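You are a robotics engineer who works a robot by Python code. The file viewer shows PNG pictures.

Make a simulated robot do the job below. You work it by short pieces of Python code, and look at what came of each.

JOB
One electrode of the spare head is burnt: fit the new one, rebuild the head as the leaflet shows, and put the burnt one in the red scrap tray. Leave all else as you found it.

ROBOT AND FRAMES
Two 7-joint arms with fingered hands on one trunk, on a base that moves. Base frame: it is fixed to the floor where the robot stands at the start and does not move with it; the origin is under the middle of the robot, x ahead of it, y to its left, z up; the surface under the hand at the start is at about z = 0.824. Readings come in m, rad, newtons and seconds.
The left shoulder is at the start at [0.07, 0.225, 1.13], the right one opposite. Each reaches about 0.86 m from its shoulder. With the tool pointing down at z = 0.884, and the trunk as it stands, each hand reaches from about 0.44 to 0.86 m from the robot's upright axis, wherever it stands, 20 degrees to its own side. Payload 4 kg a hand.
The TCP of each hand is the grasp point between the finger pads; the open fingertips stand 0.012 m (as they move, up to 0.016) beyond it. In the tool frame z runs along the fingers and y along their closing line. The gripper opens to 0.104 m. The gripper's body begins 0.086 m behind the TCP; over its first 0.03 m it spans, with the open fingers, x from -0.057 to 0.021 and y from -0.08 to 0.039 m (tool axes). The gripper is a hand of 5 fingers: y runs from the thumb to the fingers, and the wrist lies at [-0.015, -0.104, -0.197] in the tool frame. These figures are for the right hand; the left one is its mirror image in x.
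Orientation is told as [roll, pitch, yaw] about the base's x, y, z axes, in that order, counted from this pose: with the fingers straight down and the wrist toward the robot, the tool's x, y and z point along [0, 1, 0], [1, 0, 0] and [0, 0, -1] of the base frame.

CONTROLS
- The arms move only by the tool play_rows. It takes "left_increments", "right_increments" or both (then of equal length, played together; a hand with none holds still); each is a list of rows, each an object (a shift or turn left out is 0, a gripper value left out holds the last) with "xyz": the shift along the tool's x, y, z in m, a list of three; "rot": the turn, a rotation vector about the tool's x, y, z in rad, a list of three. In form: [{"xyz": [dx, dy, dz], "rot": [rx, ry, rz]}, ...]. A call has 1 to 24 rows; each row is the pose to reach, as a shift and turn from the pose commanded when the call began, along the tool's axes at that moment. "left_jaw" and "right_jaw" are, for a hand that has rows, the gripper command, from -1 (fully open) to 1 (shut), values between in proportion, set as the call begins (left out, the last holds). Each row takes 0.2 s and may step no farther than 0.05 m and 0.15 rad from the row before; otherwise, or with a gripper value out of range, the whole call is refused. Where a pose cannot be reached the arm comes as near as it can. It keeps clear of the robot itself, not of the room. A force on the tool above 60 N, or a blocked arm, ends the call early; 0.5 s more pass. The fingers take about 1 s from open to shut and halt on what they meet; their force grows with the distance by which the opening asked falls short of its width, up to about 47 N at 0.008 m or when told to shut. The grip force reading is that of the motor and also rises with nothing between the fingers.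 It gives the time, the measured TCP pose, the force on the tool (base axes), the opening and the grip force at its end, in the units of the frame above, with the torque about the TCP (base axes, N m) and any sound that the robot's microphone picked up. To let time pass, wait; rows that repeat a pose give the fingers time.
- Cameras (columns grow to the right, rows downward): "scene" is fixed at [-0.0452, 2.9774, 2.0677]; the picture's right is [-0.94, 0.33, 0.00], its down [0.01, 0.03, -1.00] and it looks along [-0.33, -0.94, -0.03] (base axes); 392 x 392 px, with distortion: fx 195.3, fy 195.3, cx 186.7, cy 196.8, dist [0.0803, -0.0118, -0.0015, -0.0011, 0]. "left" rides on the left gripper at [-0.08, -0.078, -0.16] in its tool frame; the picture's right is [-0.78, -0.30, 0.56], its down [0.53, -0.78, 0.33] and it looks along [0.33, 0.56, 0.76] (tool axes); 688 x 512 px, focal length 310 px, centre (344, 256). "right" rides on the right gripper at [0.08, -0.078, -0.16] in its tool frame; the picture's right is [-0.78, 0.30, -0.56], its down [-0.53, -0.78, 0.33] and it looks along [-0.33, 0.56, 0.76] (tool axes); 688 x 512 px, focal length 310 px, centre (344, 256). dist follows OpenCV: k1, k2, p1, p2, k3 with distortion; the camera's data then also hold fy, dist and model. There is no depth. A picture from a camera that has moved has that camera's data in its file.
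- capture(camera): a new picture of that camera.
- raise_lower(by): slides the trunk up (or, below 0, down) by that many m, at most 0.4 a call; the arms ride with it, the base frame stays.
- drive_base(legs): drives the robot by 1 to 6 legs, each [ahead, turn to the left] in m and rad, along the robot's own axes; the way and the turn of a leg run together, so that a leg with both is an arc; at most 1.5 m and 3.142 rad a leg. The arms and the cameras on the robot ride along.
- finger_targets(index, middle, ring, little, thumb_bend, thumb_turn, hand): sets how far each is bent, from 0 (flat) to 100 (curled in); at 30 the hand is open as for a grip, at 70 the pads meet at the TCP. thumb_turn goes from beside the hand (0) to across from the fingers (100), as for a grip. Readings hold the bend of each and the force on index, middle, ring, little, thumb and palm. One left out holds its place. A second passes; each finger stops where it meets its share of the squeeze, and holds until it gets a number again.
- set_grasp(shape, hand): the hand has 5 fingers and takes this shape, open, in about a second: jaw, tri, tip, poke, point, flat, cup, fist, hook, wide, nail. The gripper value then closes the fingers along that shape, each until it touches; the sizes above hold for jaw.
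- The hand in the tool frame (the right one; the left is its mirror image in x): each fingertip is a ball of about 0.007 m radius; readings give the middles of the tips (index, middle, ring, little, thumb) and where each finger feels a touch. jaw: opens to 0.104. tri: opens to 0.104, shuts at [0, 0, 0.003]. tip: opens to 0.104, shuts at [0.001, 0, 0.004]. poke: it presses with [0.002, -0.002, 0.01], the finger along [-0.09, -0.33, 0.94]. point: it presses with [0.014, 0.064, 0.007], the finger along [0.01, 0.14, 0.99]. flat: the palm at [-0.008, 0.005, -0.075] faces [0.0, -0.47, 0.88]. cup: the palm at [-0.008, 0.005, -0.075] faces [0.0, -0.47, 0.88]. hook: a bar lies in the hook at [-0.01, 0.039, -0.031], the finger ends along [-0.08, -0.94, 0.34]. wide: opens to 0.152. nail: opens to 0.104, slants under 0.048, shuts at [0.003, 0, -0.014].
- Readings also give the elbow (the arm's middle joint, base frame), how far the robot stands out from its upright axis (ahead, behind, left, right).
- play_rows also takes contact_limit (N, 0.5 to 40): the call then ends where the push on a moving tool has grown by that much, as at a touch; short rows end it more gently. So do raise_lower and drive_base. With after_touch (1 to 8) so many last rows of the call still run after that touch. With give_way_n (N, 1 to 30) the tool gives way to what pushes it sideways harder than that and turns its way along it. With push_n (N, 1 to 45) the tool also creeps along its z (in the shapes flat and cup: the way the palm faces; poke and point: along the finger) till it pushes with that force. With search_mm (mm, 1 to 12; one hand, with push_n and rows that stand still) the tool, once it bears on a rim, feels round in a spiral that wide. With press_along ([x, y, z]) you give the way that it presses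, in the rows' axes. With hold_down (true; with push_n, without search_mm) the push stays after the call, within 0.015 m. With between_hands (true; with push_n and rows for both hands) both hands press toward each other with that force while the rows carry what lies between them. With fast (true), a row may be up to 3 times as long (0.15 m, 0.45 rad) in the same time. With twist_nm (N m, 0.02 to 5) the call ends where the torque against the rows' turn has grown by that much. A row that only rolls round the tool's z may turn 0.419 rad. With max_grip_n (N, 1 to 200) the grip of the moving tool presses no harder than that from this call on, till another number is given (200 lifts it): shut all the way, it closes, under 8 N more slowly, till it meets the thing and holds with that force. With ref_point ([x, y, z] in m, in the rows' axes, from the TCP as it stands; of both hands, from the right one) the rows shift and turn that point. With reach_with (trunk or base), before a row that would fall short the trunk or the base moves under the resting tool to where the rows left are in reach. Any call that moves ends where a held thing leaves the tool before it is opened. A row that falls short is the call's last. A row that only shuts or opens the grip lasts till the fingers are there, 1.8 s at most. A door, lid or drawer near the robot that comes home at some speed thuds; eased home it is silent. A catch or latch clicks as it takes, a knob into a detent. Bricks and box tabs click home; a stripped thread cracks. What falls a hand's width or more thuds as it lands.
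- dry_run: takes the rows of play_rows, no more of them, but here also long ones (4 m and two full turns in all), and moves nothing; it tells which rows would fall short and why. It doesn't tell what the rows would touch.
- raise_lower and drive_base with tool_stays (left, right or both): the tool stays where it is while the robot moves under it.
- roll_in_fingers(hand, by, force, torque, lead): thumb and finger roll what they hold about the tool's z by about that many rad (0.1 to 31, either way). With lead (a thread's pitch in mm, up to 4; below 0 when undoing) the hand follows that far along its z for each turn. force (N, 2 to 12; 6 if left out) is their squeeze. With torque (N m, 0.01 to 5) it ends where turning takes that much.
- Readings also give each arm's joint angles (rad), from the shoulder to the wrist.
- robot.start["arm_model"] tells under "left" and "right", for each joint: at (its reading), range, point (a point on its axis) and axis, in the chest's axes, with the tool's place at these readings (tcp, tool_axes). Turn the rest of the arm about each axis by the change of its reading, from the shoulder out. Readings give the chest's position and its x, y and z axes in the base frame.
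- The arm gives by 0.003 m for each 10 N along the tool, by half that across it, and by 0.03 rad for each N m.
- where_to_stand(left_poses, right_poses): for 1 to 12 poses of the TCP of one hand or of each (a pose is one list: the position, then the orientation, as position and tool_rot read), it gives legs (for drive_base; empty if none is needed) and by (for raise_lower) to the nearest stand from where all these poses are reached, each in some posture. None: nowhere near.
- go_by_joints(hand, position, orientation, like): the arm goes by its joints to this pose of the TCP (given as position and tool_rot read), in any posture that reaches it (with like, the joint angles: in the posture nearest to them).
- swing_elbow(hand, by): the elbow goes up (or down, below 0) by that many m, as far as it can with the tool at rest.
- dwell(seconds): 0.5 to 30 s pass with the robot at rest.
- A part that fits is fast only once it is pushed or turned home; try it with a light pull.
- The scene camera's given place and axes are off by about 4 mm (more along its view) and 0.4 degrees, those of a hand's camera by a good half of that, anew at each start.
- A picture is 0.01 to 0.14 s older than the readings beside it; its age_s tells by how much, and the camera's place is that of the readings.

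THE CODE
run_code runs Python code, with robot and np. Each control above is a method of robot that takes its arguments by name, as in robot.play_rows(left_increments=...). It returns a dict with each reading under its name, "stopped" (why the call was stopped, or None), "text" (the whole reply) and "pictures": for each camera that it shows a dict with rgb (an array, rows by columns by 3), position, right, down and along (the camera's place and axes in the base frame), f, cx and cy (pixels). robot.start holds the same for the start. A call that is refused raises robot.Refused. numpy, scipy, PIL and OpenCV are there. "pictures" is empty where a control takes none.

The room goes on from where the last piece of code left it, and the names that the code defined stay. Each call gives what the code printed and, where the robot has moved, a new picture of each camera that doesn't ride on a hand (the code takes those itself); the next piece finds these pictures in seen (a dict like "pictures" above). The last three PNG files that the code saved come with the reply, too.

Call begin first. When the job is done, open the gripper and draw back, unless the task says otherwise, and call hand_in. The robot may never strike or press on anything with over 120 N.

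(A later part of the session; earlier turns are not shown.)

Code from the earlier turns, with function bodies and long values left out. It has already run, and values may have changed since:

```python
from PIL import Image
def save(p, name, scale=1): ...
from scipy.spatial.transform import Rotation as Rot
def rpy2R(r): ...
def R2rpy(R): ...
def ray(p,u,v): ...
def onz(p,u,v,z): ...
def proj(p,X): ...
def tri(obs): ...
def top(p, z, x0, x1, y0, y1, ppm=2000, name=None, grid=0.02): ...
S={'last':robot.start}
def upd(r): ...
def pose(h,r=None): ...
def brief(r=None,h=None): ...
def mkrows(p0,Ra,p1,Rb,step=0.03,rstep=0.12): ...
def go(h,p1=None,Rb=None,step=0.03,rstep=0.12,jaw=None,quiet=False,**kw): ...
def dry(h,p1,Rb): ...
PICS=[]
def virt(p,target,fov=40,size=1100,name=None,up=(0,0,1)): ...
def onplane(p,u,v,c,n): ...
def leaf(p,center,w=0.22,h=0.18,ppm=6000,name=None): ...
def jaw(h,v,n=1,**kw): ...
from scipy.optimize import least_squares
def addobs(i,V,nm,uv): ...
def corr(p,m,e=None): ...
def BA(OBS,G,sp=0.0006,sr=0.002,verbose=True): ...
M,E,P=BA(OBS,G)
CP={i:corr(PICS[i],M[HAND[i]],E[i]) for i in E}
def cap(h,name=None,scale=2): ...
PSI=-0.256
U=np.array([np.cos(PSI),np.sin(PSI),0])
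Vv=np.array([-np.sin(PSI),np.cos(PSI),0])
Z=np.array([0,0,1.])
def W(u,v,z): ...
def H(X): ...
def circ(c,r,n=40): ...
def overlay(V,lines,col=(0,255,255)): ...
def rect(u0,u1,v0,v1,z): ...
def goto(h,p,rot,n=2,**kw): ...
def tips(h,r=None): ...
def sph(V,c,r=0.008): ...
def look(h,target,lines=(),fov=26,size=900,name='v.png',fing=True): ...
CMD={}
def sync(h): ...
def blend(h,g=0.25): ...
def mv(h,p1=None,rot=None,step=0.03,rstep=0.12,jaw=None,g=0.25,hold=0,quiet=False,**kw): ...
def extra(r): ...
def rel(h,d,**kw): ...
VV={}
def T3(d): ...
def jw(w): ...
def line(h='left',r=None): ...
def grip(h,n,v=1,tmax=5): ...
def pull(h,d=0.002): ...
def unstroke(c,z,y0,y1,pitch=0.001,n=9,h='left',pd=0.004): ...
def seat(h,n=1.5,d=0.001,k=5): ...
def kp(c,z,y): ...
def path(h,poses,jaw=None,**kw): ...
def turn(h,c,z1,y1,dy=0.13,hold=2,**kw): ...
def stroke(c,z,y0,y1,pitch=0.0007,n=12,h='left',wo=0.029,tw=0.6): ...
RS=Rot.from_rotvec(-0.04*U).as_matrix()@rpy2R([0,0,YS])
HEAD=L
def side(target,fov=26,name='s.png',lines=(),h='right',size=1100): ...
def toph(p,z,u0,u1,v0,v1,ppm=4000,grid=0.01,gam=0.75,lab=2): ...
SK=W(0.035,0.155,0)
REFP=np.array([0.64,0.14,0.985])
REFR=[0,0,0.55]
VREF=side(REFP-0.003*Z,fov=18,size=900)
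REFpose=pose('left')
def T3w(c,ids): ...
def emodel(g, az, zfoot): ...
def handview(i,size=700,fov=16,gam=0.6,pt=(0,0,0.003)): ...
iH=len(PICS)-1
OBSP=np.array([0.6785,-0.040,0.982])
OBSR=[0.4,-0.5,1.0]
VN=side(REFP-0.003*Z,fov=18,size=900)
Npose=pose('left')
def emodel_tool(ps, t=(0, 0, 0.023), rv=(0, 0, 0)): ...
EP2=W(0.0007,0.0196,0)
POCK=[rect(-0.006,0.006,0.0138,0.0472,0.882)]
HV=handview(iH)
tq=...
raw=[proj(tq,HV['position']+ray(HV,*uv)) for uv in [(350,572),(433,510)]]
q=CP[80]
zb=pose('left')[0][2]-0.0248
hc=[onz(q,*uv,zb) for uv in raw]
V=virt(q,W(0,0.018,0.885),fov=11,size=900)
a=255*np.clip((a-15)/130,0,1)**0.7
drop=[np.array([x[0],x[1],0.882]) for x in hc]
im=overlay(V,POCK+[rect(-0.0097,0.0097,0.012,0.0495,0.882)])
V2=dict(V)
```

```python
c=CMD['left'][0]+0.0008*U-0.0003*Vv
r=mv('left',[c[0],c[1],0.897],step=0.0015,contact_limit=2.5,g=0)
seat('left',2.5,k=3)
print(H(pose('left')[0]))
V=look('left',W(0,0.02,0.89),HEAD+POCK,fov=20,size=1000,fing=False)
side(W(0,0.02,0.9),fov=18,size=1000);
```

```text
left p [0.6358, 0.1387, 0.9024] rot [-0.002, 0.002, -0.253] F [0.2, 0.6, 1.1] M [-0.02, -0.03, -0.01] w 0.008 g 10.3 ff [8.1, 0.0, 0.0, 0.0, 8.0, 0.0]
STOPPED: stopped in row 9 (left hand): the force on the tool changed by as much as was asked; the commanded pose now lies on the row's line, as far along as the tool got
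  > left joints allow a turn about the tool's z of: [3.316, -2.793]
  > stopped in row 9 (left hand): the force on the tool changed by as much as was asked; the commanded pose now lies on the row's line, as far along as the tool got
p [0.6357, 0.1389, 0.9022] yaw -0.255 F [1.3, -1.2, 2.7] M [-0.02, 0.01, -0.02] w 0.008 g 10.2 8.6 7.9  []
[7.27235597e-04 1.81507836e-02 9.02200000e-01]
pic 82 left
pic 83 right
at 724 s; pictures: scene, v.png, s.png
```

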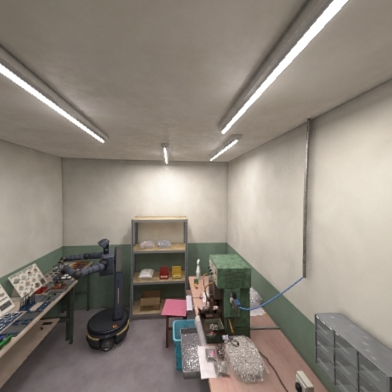

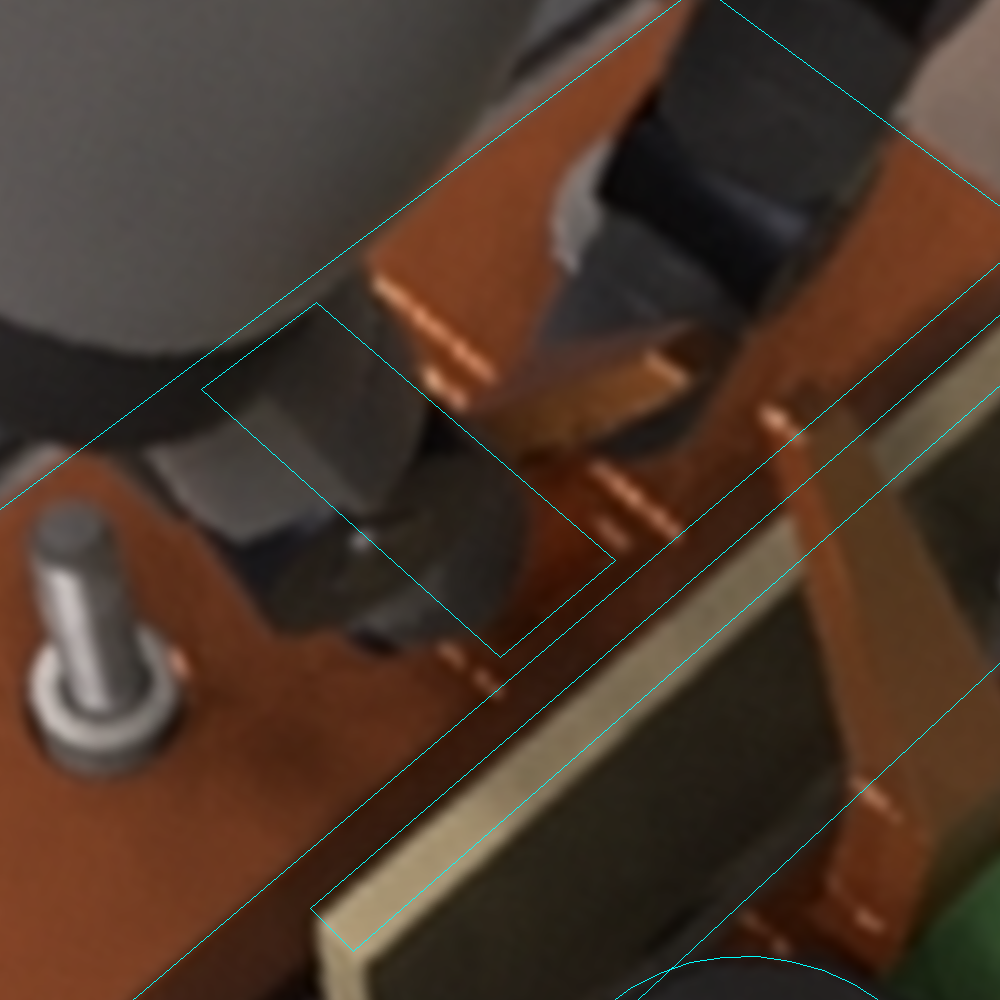

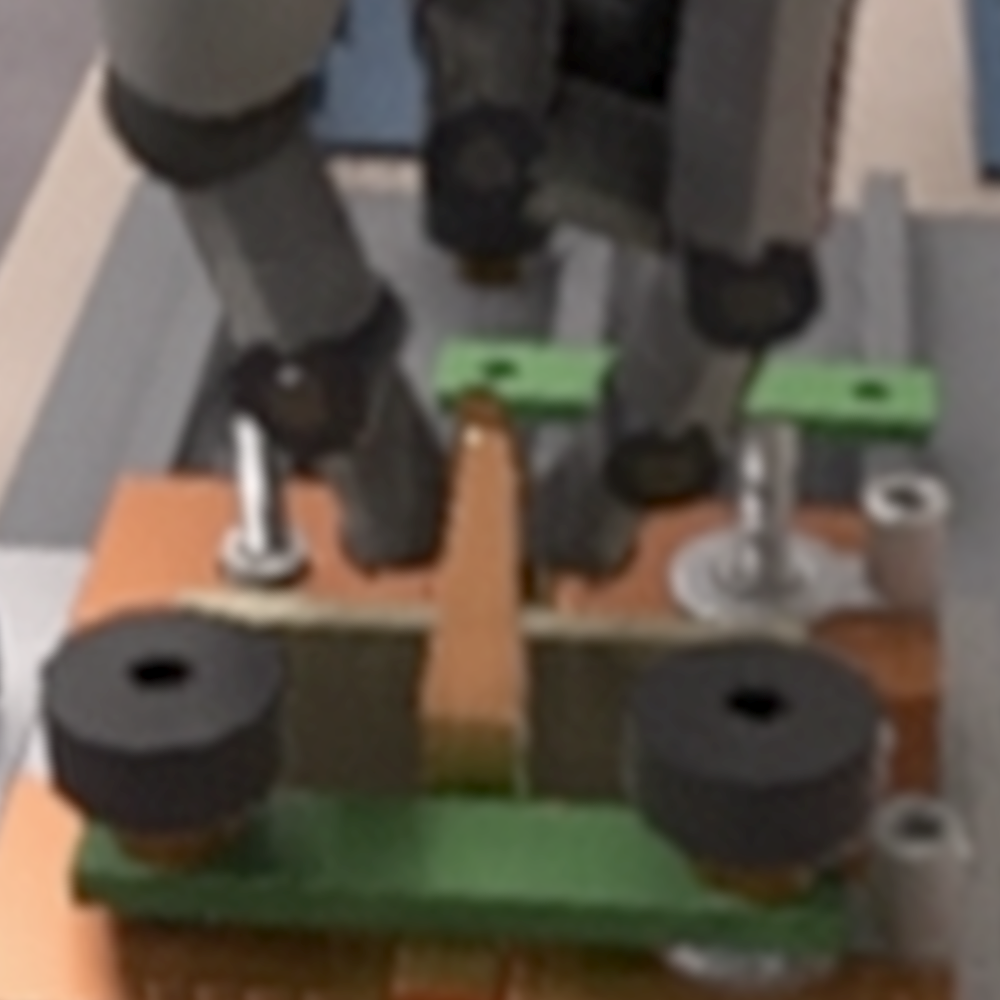

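```python
mv('left',jaw=1,hold=3,max_grip_n=2,g=0,quiet=True);line()
mv('left',jaw=jw(0.019),hold=5,max_grip_n=6,g=0,quiet=True);line()
rel('left',[0,0,0.04],step=0.005,quiet=True)
mv('left',W(-0.01,0.07,0.96),[0,0,PSI],quiet=True)
V=look('left',W(0,0.015,0.895),HEAD,fov=24,size=950,name=None);a=V['rgb']
mv('left',[0.65,0.19,0.96],[0,0.1,-0.9],quiet=True)
V=look('left',W(0,0.015,0.895),HEAD,fov=24,size=950,name=None);iA=len(PICS)-1
Image.fromarray((255*(np.hstack([a,V['rgb']])/255.)**0.75).astype(np.uint8)).save('v.png')
side(W(0,0.02,0.9),fov=18,size=1000);
```

```text
p [0.6363, 0.1418, 0.9017] yaw -0.255 F [0.3, 1.2, 1.2] M [0.01, 0.01, 0.0] w 0.0107 g 1.8 1.6 1.5  []
p [0.6365, 0.1419, 0.9017] yaw -0.255 F [-0.1, -0.2, 0.8] M [0.0, 0.05, -0.02] w 0.0215 g 0.1 0.0 0.0  []
pic 84 left
pic 85 left
pic 86 right
at 732 s; pictures: scene, v.png, s.png
```

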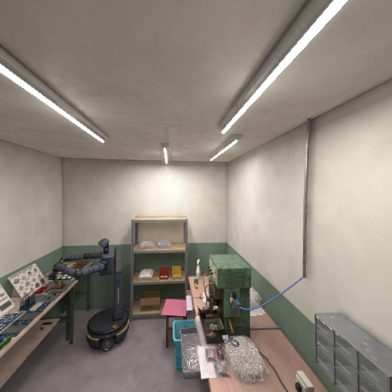

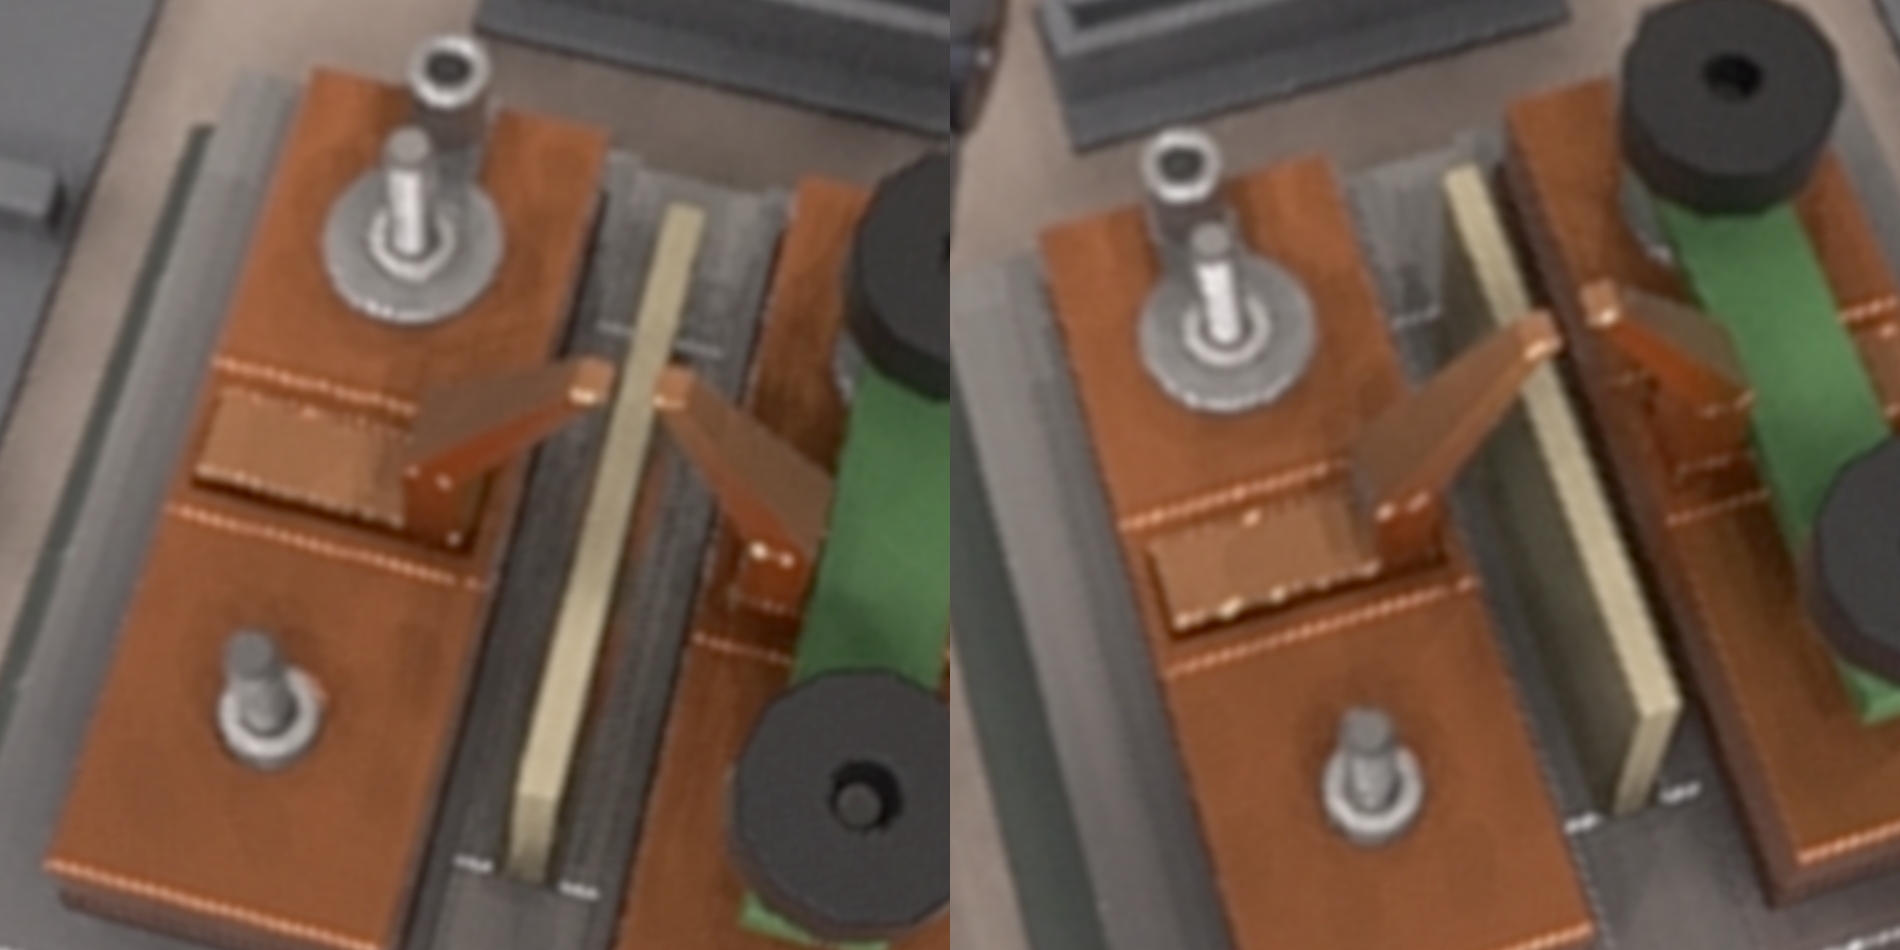

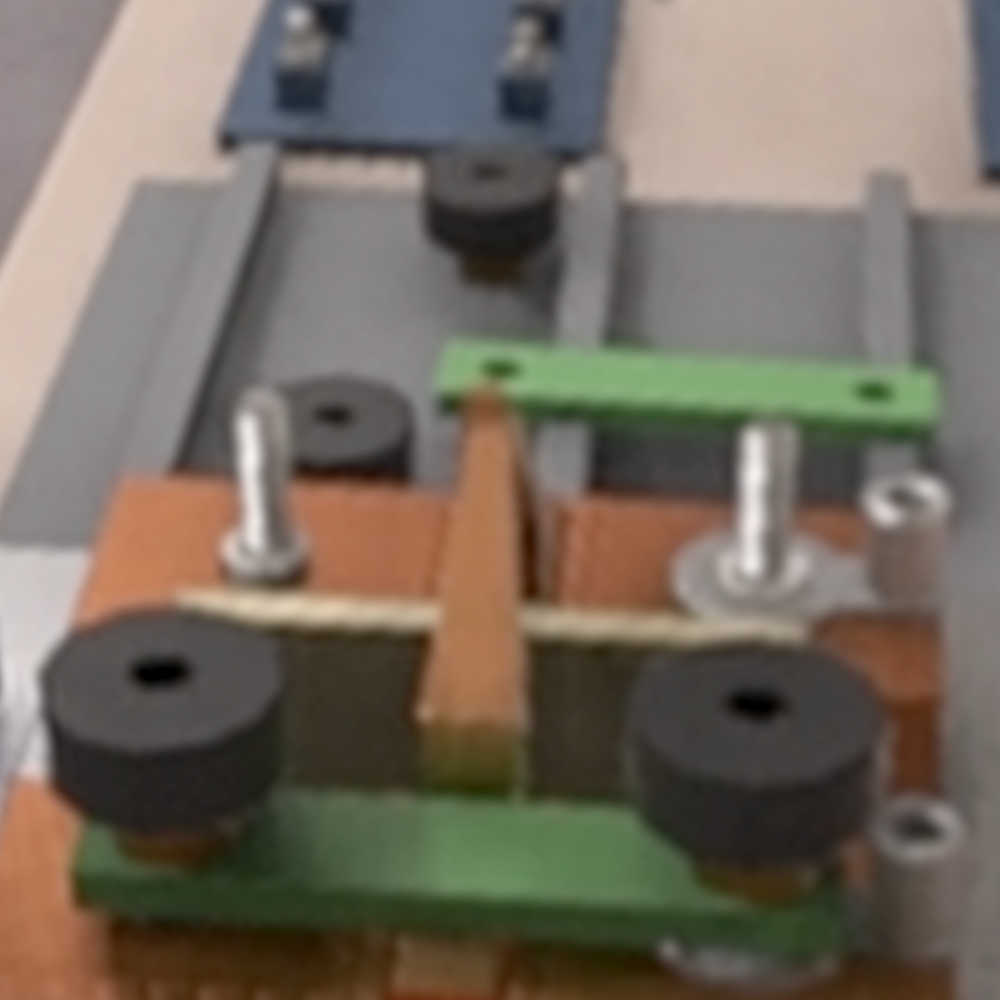

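```python
VV[84]=virt(CP[84],W(0,0.015,0.895),fov=24,size=950);VV[85]=virt(CP[85],W(0,0.015,0.895),fov=24,size=950)
print('new tip',T3({84:(591,380),85:(588,333)}));print('right tip',T3({84:(671,386),85:(650,301)}))
print('foot corner',T3({84:(196,472),85:(228,626)}));print('stud f',T3({84:(251,656),85:(416,731)}),'stud r',T3({84:(406,150),85:(262,243)}))
print('block corner',T3({84:(316,68),85:(92,231)}))
mv('left',SK+0.93*Z-0.01*U,RS,rstep=0.1,jaw=jw(0.021),quiet=True)
mv('left',SK+0.875*Z-0.001*U-0.002*Vv,RS,step=0.01)
q=cap('left');iS=len(PICS)-1
Image.fromarray(np.hstack([toph(CP[i],0.839,-0.04,0.07,0.135,0.175,ppm=9000,grid=0.005) for i in (55,iS)])).save('t.png')
```

```text
new tip (array([-5.000e-04,  3.500e-03,  9.259e-01]), [array([-1.6,  8. ]), array([-2.5, -7.4])])
right tip (array([ 0.0017, -0.0041,  0.9242]), [array([-1.4,  7.2]), array([-2.2, -6.6])])
foot corner (array([-0.0054,  0.0464,  0.8877]), [array([-1. ,  5.1]), array([-1.7, -4.9])])
stud f (array([-0.0291,  0.031 ,  0.9049]), [array([-0.5,  2.8]), array([-1. , -2.6])]) stud r (array([0.0293, 0.0306, 0.9084]), [array([-1.1,  6. ]), array([-1.9, -5.7])])
block corner (array([0.0502, 0.0485, 0.8858]), [array([-1. ,  5.4]), array([-1.8, -5.2])])
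left p [0.7032, 0.2594, 0.8739] rot [0.003, -0.04, -1.832] F [0.5, 0.8, 0.3] M [-0.05, -0.02, -0.04] w 0.024 g 0.2 ff [0.0, 0.0, 0.0, 0.0, 0.0, 0.1]
  > left joints allow a turn about the tool's z of: [0.0, -4.189]
pic 87 left
at 736 s; pictures: scene, t.png
```

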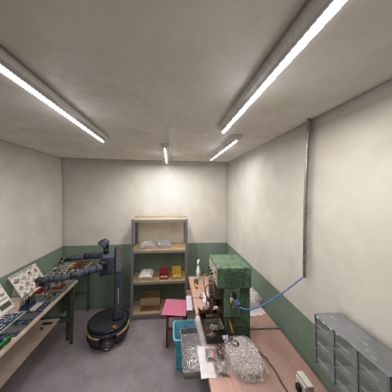

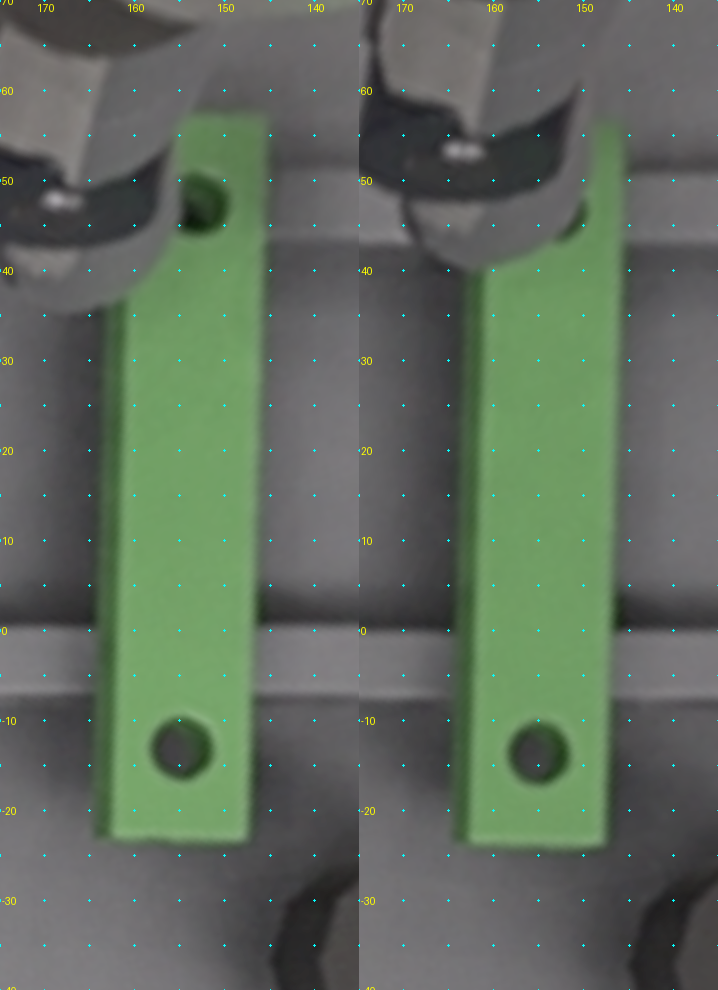

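```python
SK2=W(0.0345,0.1532,0)
mv('left',SK2+0.855*Z,RS,step=0.006,quiet=True)
r=mv('left',SK2+0.8412*Z,RS,step=0.003,contact_limit=2)
mv('left',jaw=jw(0.017),hold=3,g=0,quiet=True,max_grip_n=6);line()
grip('left',14);print(S['last'].get('left_touch'),S['last']['left_fingertips'])
rel('left',[-0.002,0,0.03],step=0.004,contact_limit=4,hold=1)
cap('left');iH2=len(PICS)-1
Image.fromarray(np.hstack([handview(i,size=900,fov=30,pt=(-0.018,0,0.003),gam=0.8)['rgb'] for i in (51,iH2)])).save('v.png')
```

```text
left p [0.7028, 0.2609, 0.8409] rot [-0.001, -0.042, -1.826] F [-0.1, 0.0, -1.1] M [0.02, 0.01, -0.01] w 0.024 g 0.0 ff [0.0, 0.0, 0.0, 0.0, 0.0, 0.1]
  > left joints allow a turn about the tool's z of: [0.0, -4.189]
p [0.7027, 0.2611, 0.8411] yaw -1.826 F [0.2, -0.6, 0.7] M [-0.02, 0.01, 0.01] w 0.0198 g 5.9 3.0 2.8  []
p [0.7027, 0.261, 0.8411] yaw -1.826 F [-0.6, 0.0, -0.3] M [0.0, 0.02, -0.02] w 0.0161 g 14.1 11.1 11.2  []
[[-0.0019, 0.0085, 0.0031], None, None, None, [-0.0007, -0.0067, 0.002]] [[-0.0028, 0.0116, 0.0026], [0.0077, -0.0024, -0.0579], [0.025, -0.0064, -0.0647], [0.0368, -0.0059, -0.0701], [0.0, -0.0123, 0.0017]]
left p [0.7018, 0.2612, 0.8723] rot [0.001, -0.042, -1.826] F [-0.1, 0.1, 0.5] M [0.0, -0.03, 0.04] w 0.0147 g 14.1 ff [10.8, 0.0, 0.1, 0.0, 10.8, 0.0]
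  > left joints allow a turn about the tool's z of: [0.0, -4.189]
pic 88 left
at 743 s; pictures: scene, v.png
```

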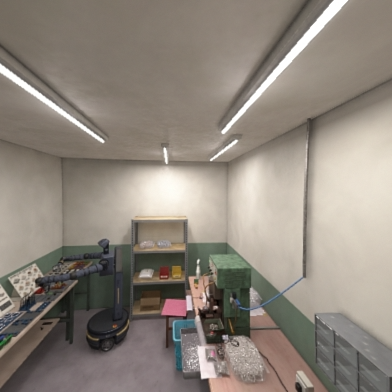

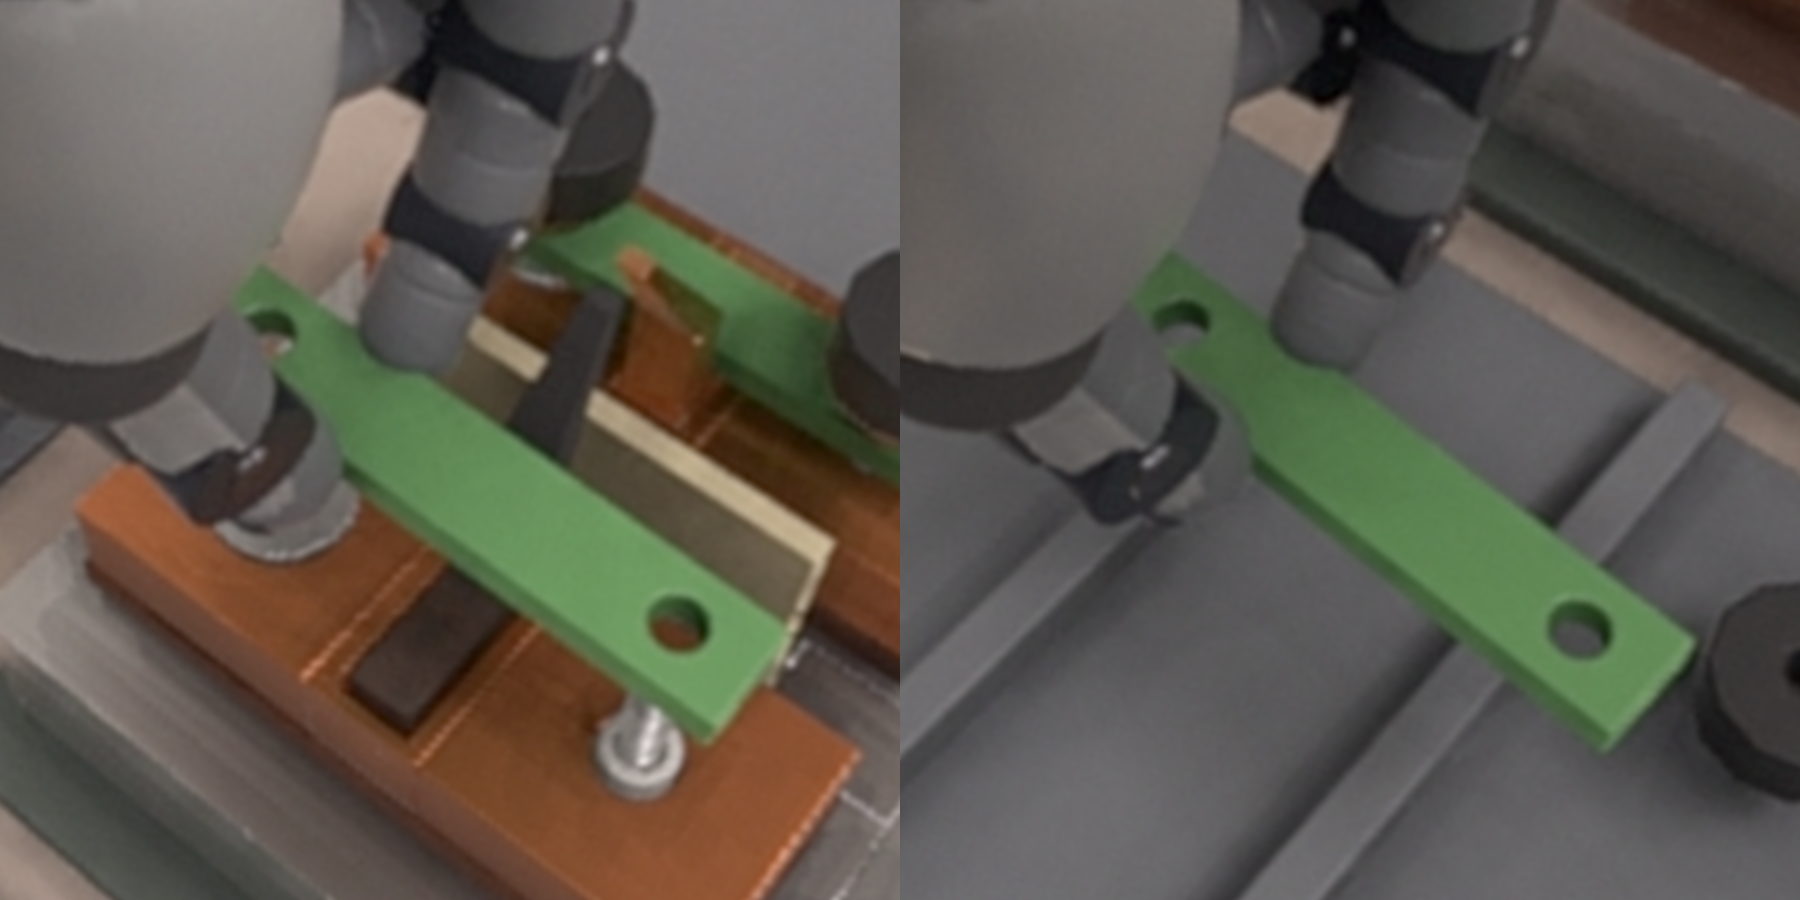

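```python
mv('left',W(0.03,0.15,0.955),RS,step=0.015,quiet=True)
SP=W(0.0182,0.031,0.0)
mv('left',SP+0.955*Z,RS,step=0.015,quiet=True)
mv('left',SP+0.935*Z,RS,step=0.006,quiet=True)
r=mv('left',SP+0.9215*Z,RS,step=0.003,contact_limit=2)
print(H(pose('left')[0]),H(CMD['left'][0]))
VL=look('left',W(0.0,0.028,0.905),HEAD,fov=30,size=1200,fing=False)
VR=side(W(0,0.03,0.905),fov=22,size=1200,lines=HEAD);
```

```text
left p [0.6566, 0.147, 0.9211] rot [-0.001, -0.042, -1.826] F [0.5, 0.3, -0.3] M [0.01, -0.03, 0.0] w 0.0151 g 13.8 ff [11.8, 0.0, 0.1, 0.1, 11.9, 0.0]
  > left joints allow a turn about the tool's z of: [0.698, -4.363]
[0.01889509 0.03127896 0.9211    ] [0.01837377 0.03106974 0.9214    ]
pic 89 left
pic 90 right
at 750 s; pictures: scene, v.png, s.png
```

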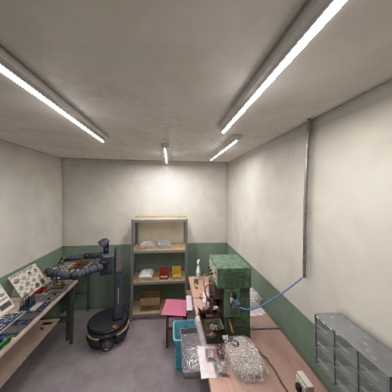

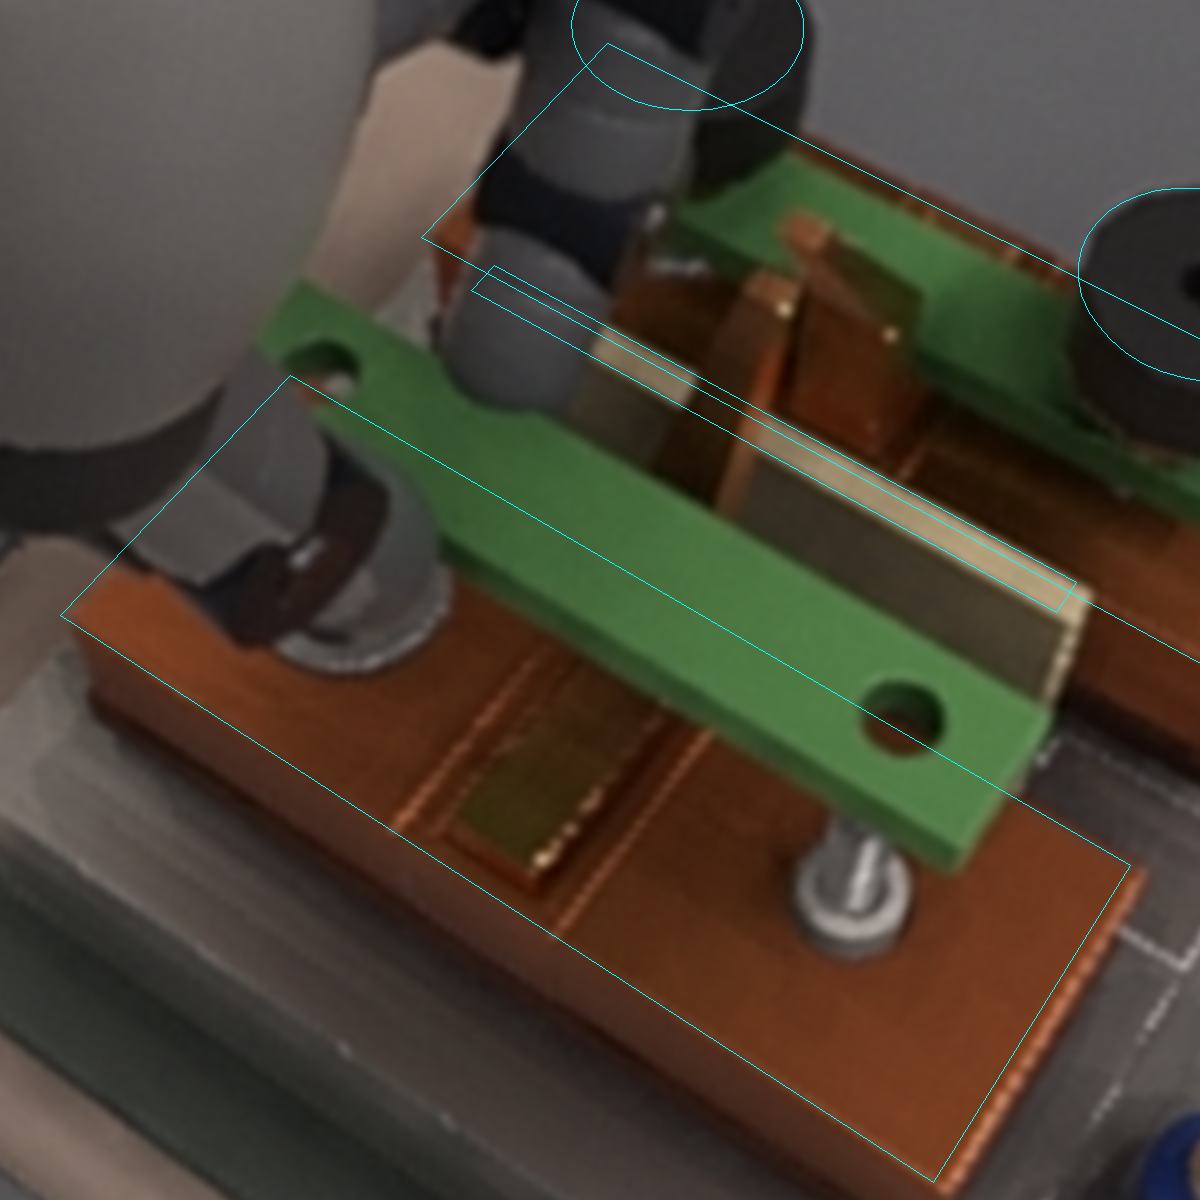

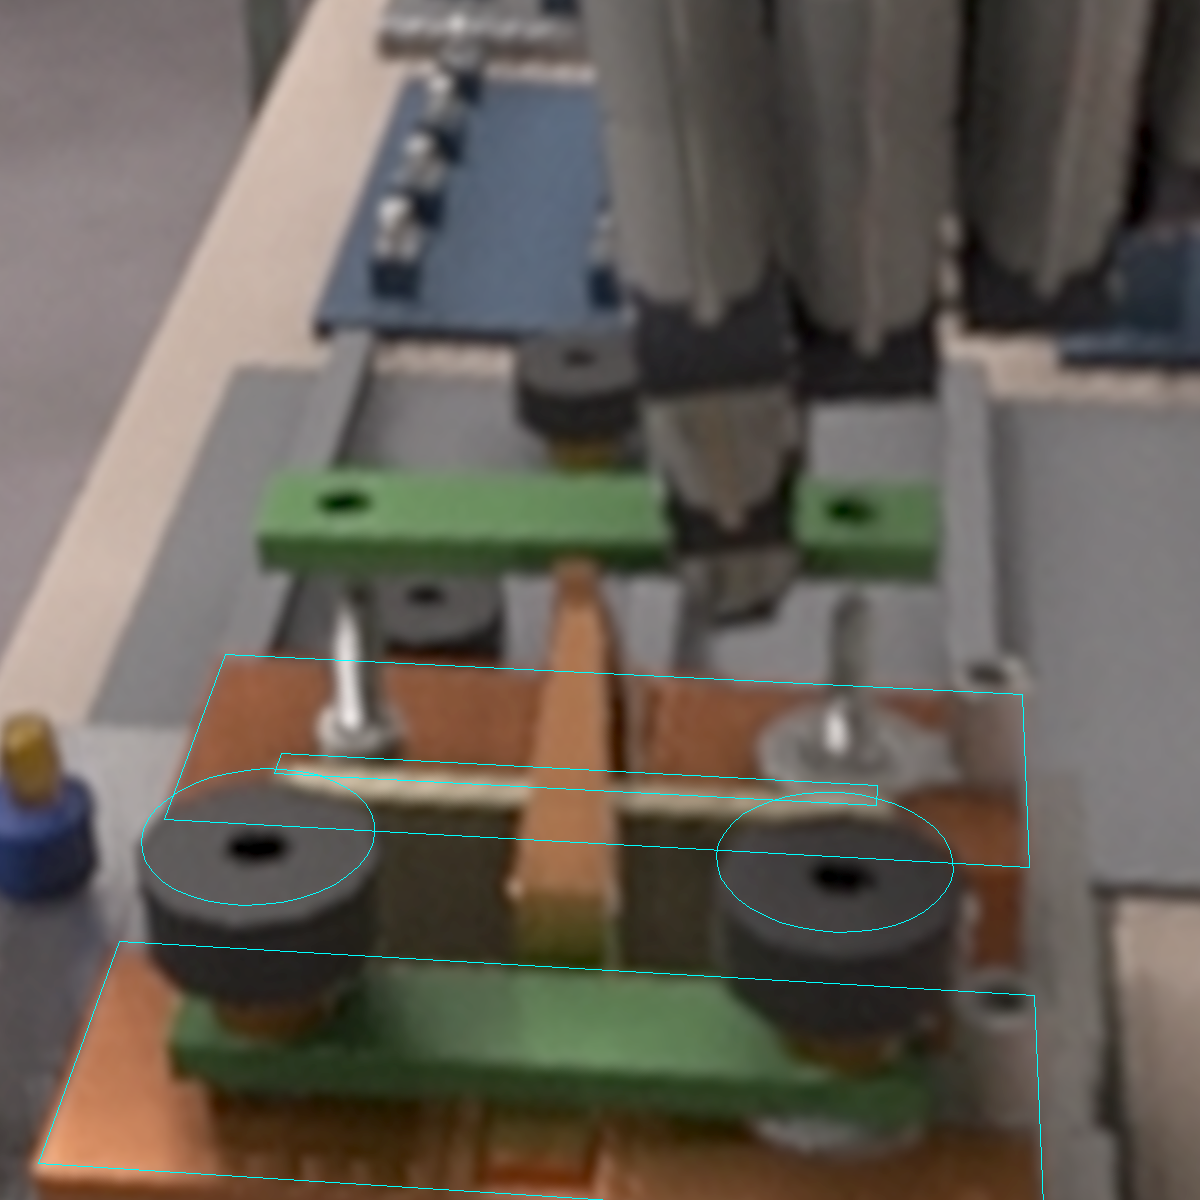

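```python
def loc(V,feats,sp=0.0012,sr=0.002):
    def mk(x):
        q=dict(V);Q=Rot.from_rotvec(x[3:]).as_matrix()
        q.update(position=V['position']+x[:3],right=Q@V['right'],down=Q@V['down'],along=Q@V['along']);return q
    X=np.array([f[0] for f in feats]);uv=np.array([f[1] for f in feats]);s=V['f']/310*0.5
    r=least_squares(lambda x:np.concatenate([((proj(mk(x),X)-uv)/s).ravel(),x[:3]/sp,x[3:]/sr]),np.zeros(6),x_scale=1e-3)
    q=mk(r.x);print('loc',(r.x*1000).round(1),'res',(proj(q,X)-uv).round(0).tolist());return q
VLc=loc(VL,[(W(-0.051,0.0495,0.882),(944,1193)),(W(-0.051,0.012,0.882),(1143,872)),(W(0.0525,0.0495,0.882),(72,622)),(W(-0.030,0.031,0.8855),(853,888)),(P['Rtip'],(808,232))])
VRc=loc(VR,[(P['RF'],(258,848)),(P['RR'],(843,879)),(W(-0.051,0.0495,0.882),(228,664)),(W(-0.051,-0.0495,0.882),(38,1176)),(W(0.03,0.031,0.9075),(849,601)),(W(-0.030,0.031,0.8855),(355,728))])
for a,b in [((903,718),(344,502)),((322,372),(852,511))]:
    X,e=tri([(VLc,*a),(VRc,*b)]);print(H(X).round(4),e)
```

```text
loc [ 0.8 -0.3 -0.1  0.  -1.2  0.1] res [[0.0, -4.0], [-2.0, -1.0], [-4.0, -1.0], [1.0, 3.0], [3.0, 2.0]]
loc [-0.   1.   0.7  0.7 -0.5 -0.2] res [[1.0, 0.0], [-7.0, -5.0], [-2.0, 1.0], [0.0, 1.0], [3.0, 1.0], [6.0, 1.0]]
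[-0.0305  0.0301  0.9185] [array([1.1, 0.4]), array([ 0.8, -0.1])]
[0.0294 0.0303 0.9203] [array([-0.3, -0.2]), array([-0.2,  0.1])]
at 750 s; pictures: none, as the robot has not moved
```

```python
c=CMD['left'][0]+0.0006*U+0.0007*Vv
r=mv('left',[c[0],c[1],0.904],step=0.0015,contact_limit=2.5,g=0)
print(H(pose('left')[0]))
VL=look('left',W(0.0,0.028,0.9),[],fov=30,size=1000,fing=False)
VR=side(W(0,0.03,0.9),fov=22,size=1000);
```

```text
left p [0.6576, 0.1478, 0.9033] rot [-0.001, -0.042, -1.826] F [0.5, 0.0, -0.8] M [-0.01, -0.03, 0.0] w 0.0154 g 13.8 ff [11.8, 0.1, 0.0, 0.1, 11.8, 0.0]
  > left joints allow a turn about the tool's z of: [0.873, -4.363]
[0.01965993 0.0323061  0.9033    ]
pic 91 left
pic 92 right
at 753 s; pictures: scene, v.png, s.png
```

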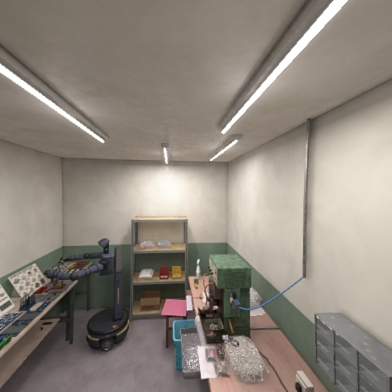

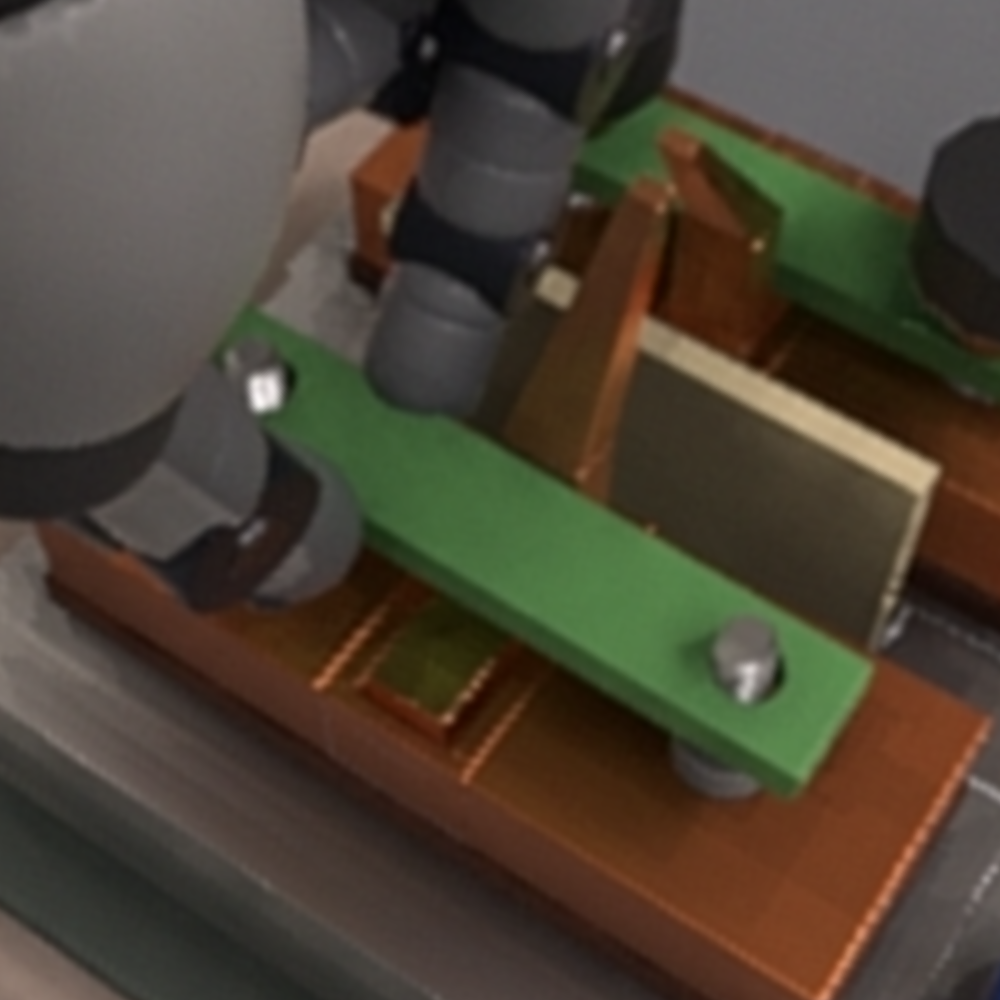

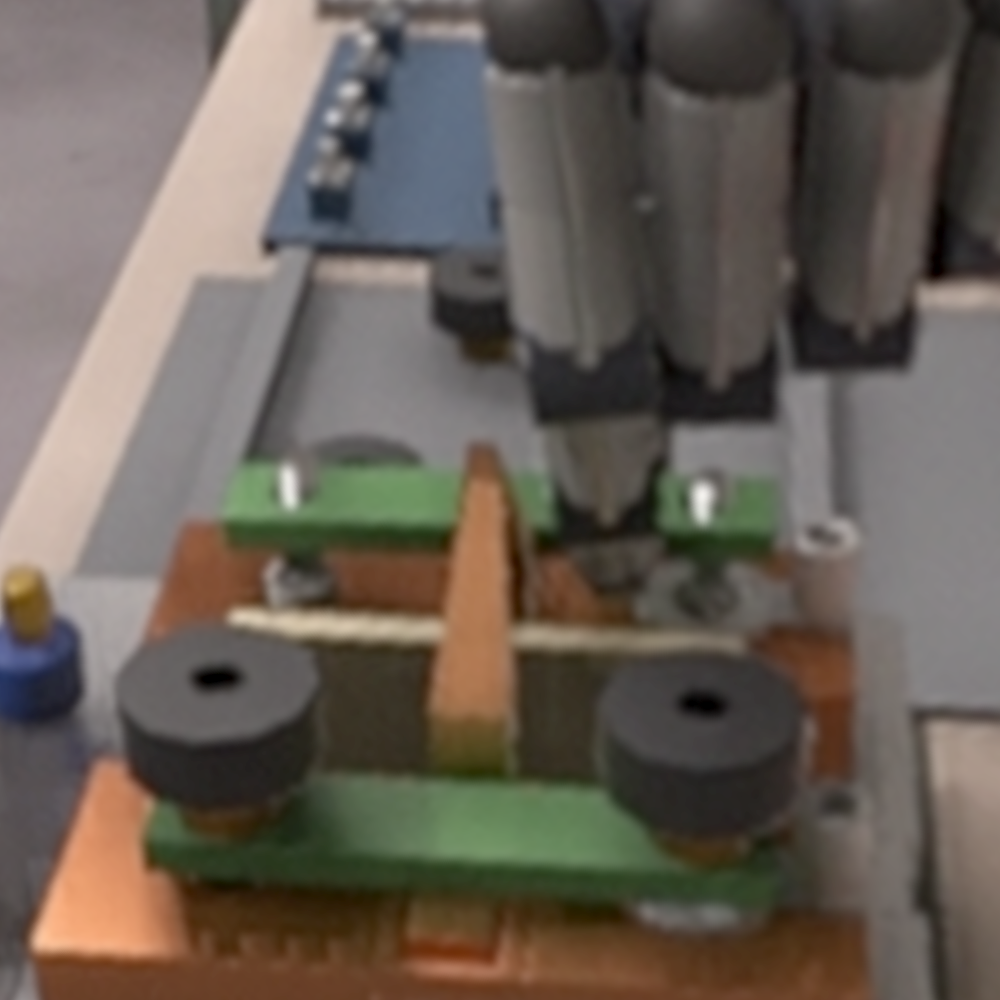

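```python
c=CMD['left'][0].copy()
r=mv('left',[c[0],c[1],0.889],step=0.0015,contact_limit=2.5,g=0);print(S['last'].get('left_touch'))
mv('left',jaw=1,hold=3,max_grip_n=2,g=0,quiet=True);line()
mv('left',jaw=jw(0.0175),hold=5,max_grip_n=4,g=0,quiet=True);line();print(S['last'].get('left_touch'))
```

```text
left p [0.6566, 0.147, 0.8941] rot [-0.001, -0.042, -1.826] F [0.0, -0.5, 0.5] M [0.02, 0.0, -0.02] w 0.0154 g 14.5 ff [11.9, 0.0, 0.1, 0.0, 12.5, 0.1]
STOPPED: stopped in row 10 (left hand): the force on the tool changed by as much as was asked; the commanded pose now lies on the row's line, as far along as the tool got
  > left joints allow a turn about the tool's z of: [0.873, -4.363]
  > stopped in row 10 (left hand): the force on the tool changed by as much as was asked; the commanded pose now lies on the row's line, as far along as the tool got
[[-0.0013, 0.0078, 0.0032], None, None, None, [-0.0014, -0.0061, 0.0029]]
p [0.6565, 0.1469, 0.8945] yaw -1.826 F [-0.6, 0.0, 1.6] M [0.05, 0.01, 0.02] w 0.0162 g 2.0 1.5 3.4  []
p [0.6565, 0.1469, 0.8944] yaw -1.826 F [-0.4, -0.6, 1.1] M [0.02, 0.02, -0.02] w 0.0184 g 0.1 0.3 1.7  []
[None, None, None, None, [-0.0029, -0.0152, 0.0106]]
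at 758 s; pictures: scene
```

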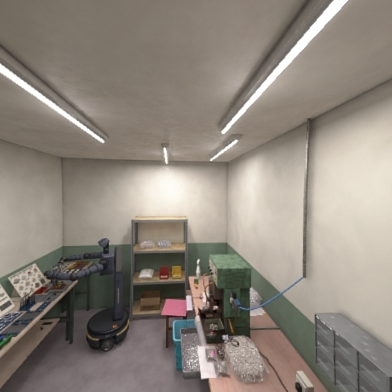

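```python
r=rel('left',[0,0,0.012],step=0.002,contact_limit=3,g=0)
VR=side(W(0,0.03,0.9),fov=22,size=1000);
if not r['stopped']:
    rel('left',[0,0,0.05],step=0.008,quiet=True)
    mv('left',[0.66,0.21,0.96],[0,0.1,-0.9],quiet=True)
    VL=look('left',W(0.0,0.02,0.895),[],fov=30,size=1000,fing=False)
```

```text
left p [0.6567, 0.1479, 0.9061] rot [-0.001, -0.042, -1.826] F [0.7, -0.3, 0.1] M [0.0, -0.03, 0.0] w 0.0208 g 0.1 ff [0.0, 0.0, 0.0, 0.0, 0.0, 0.1]
  > left joints allow a turn about the tool's z of: [0.873, -4.363]
pic 93 right
pic 94 left
at 764 s; pictures: scene, s.png, v.png
```

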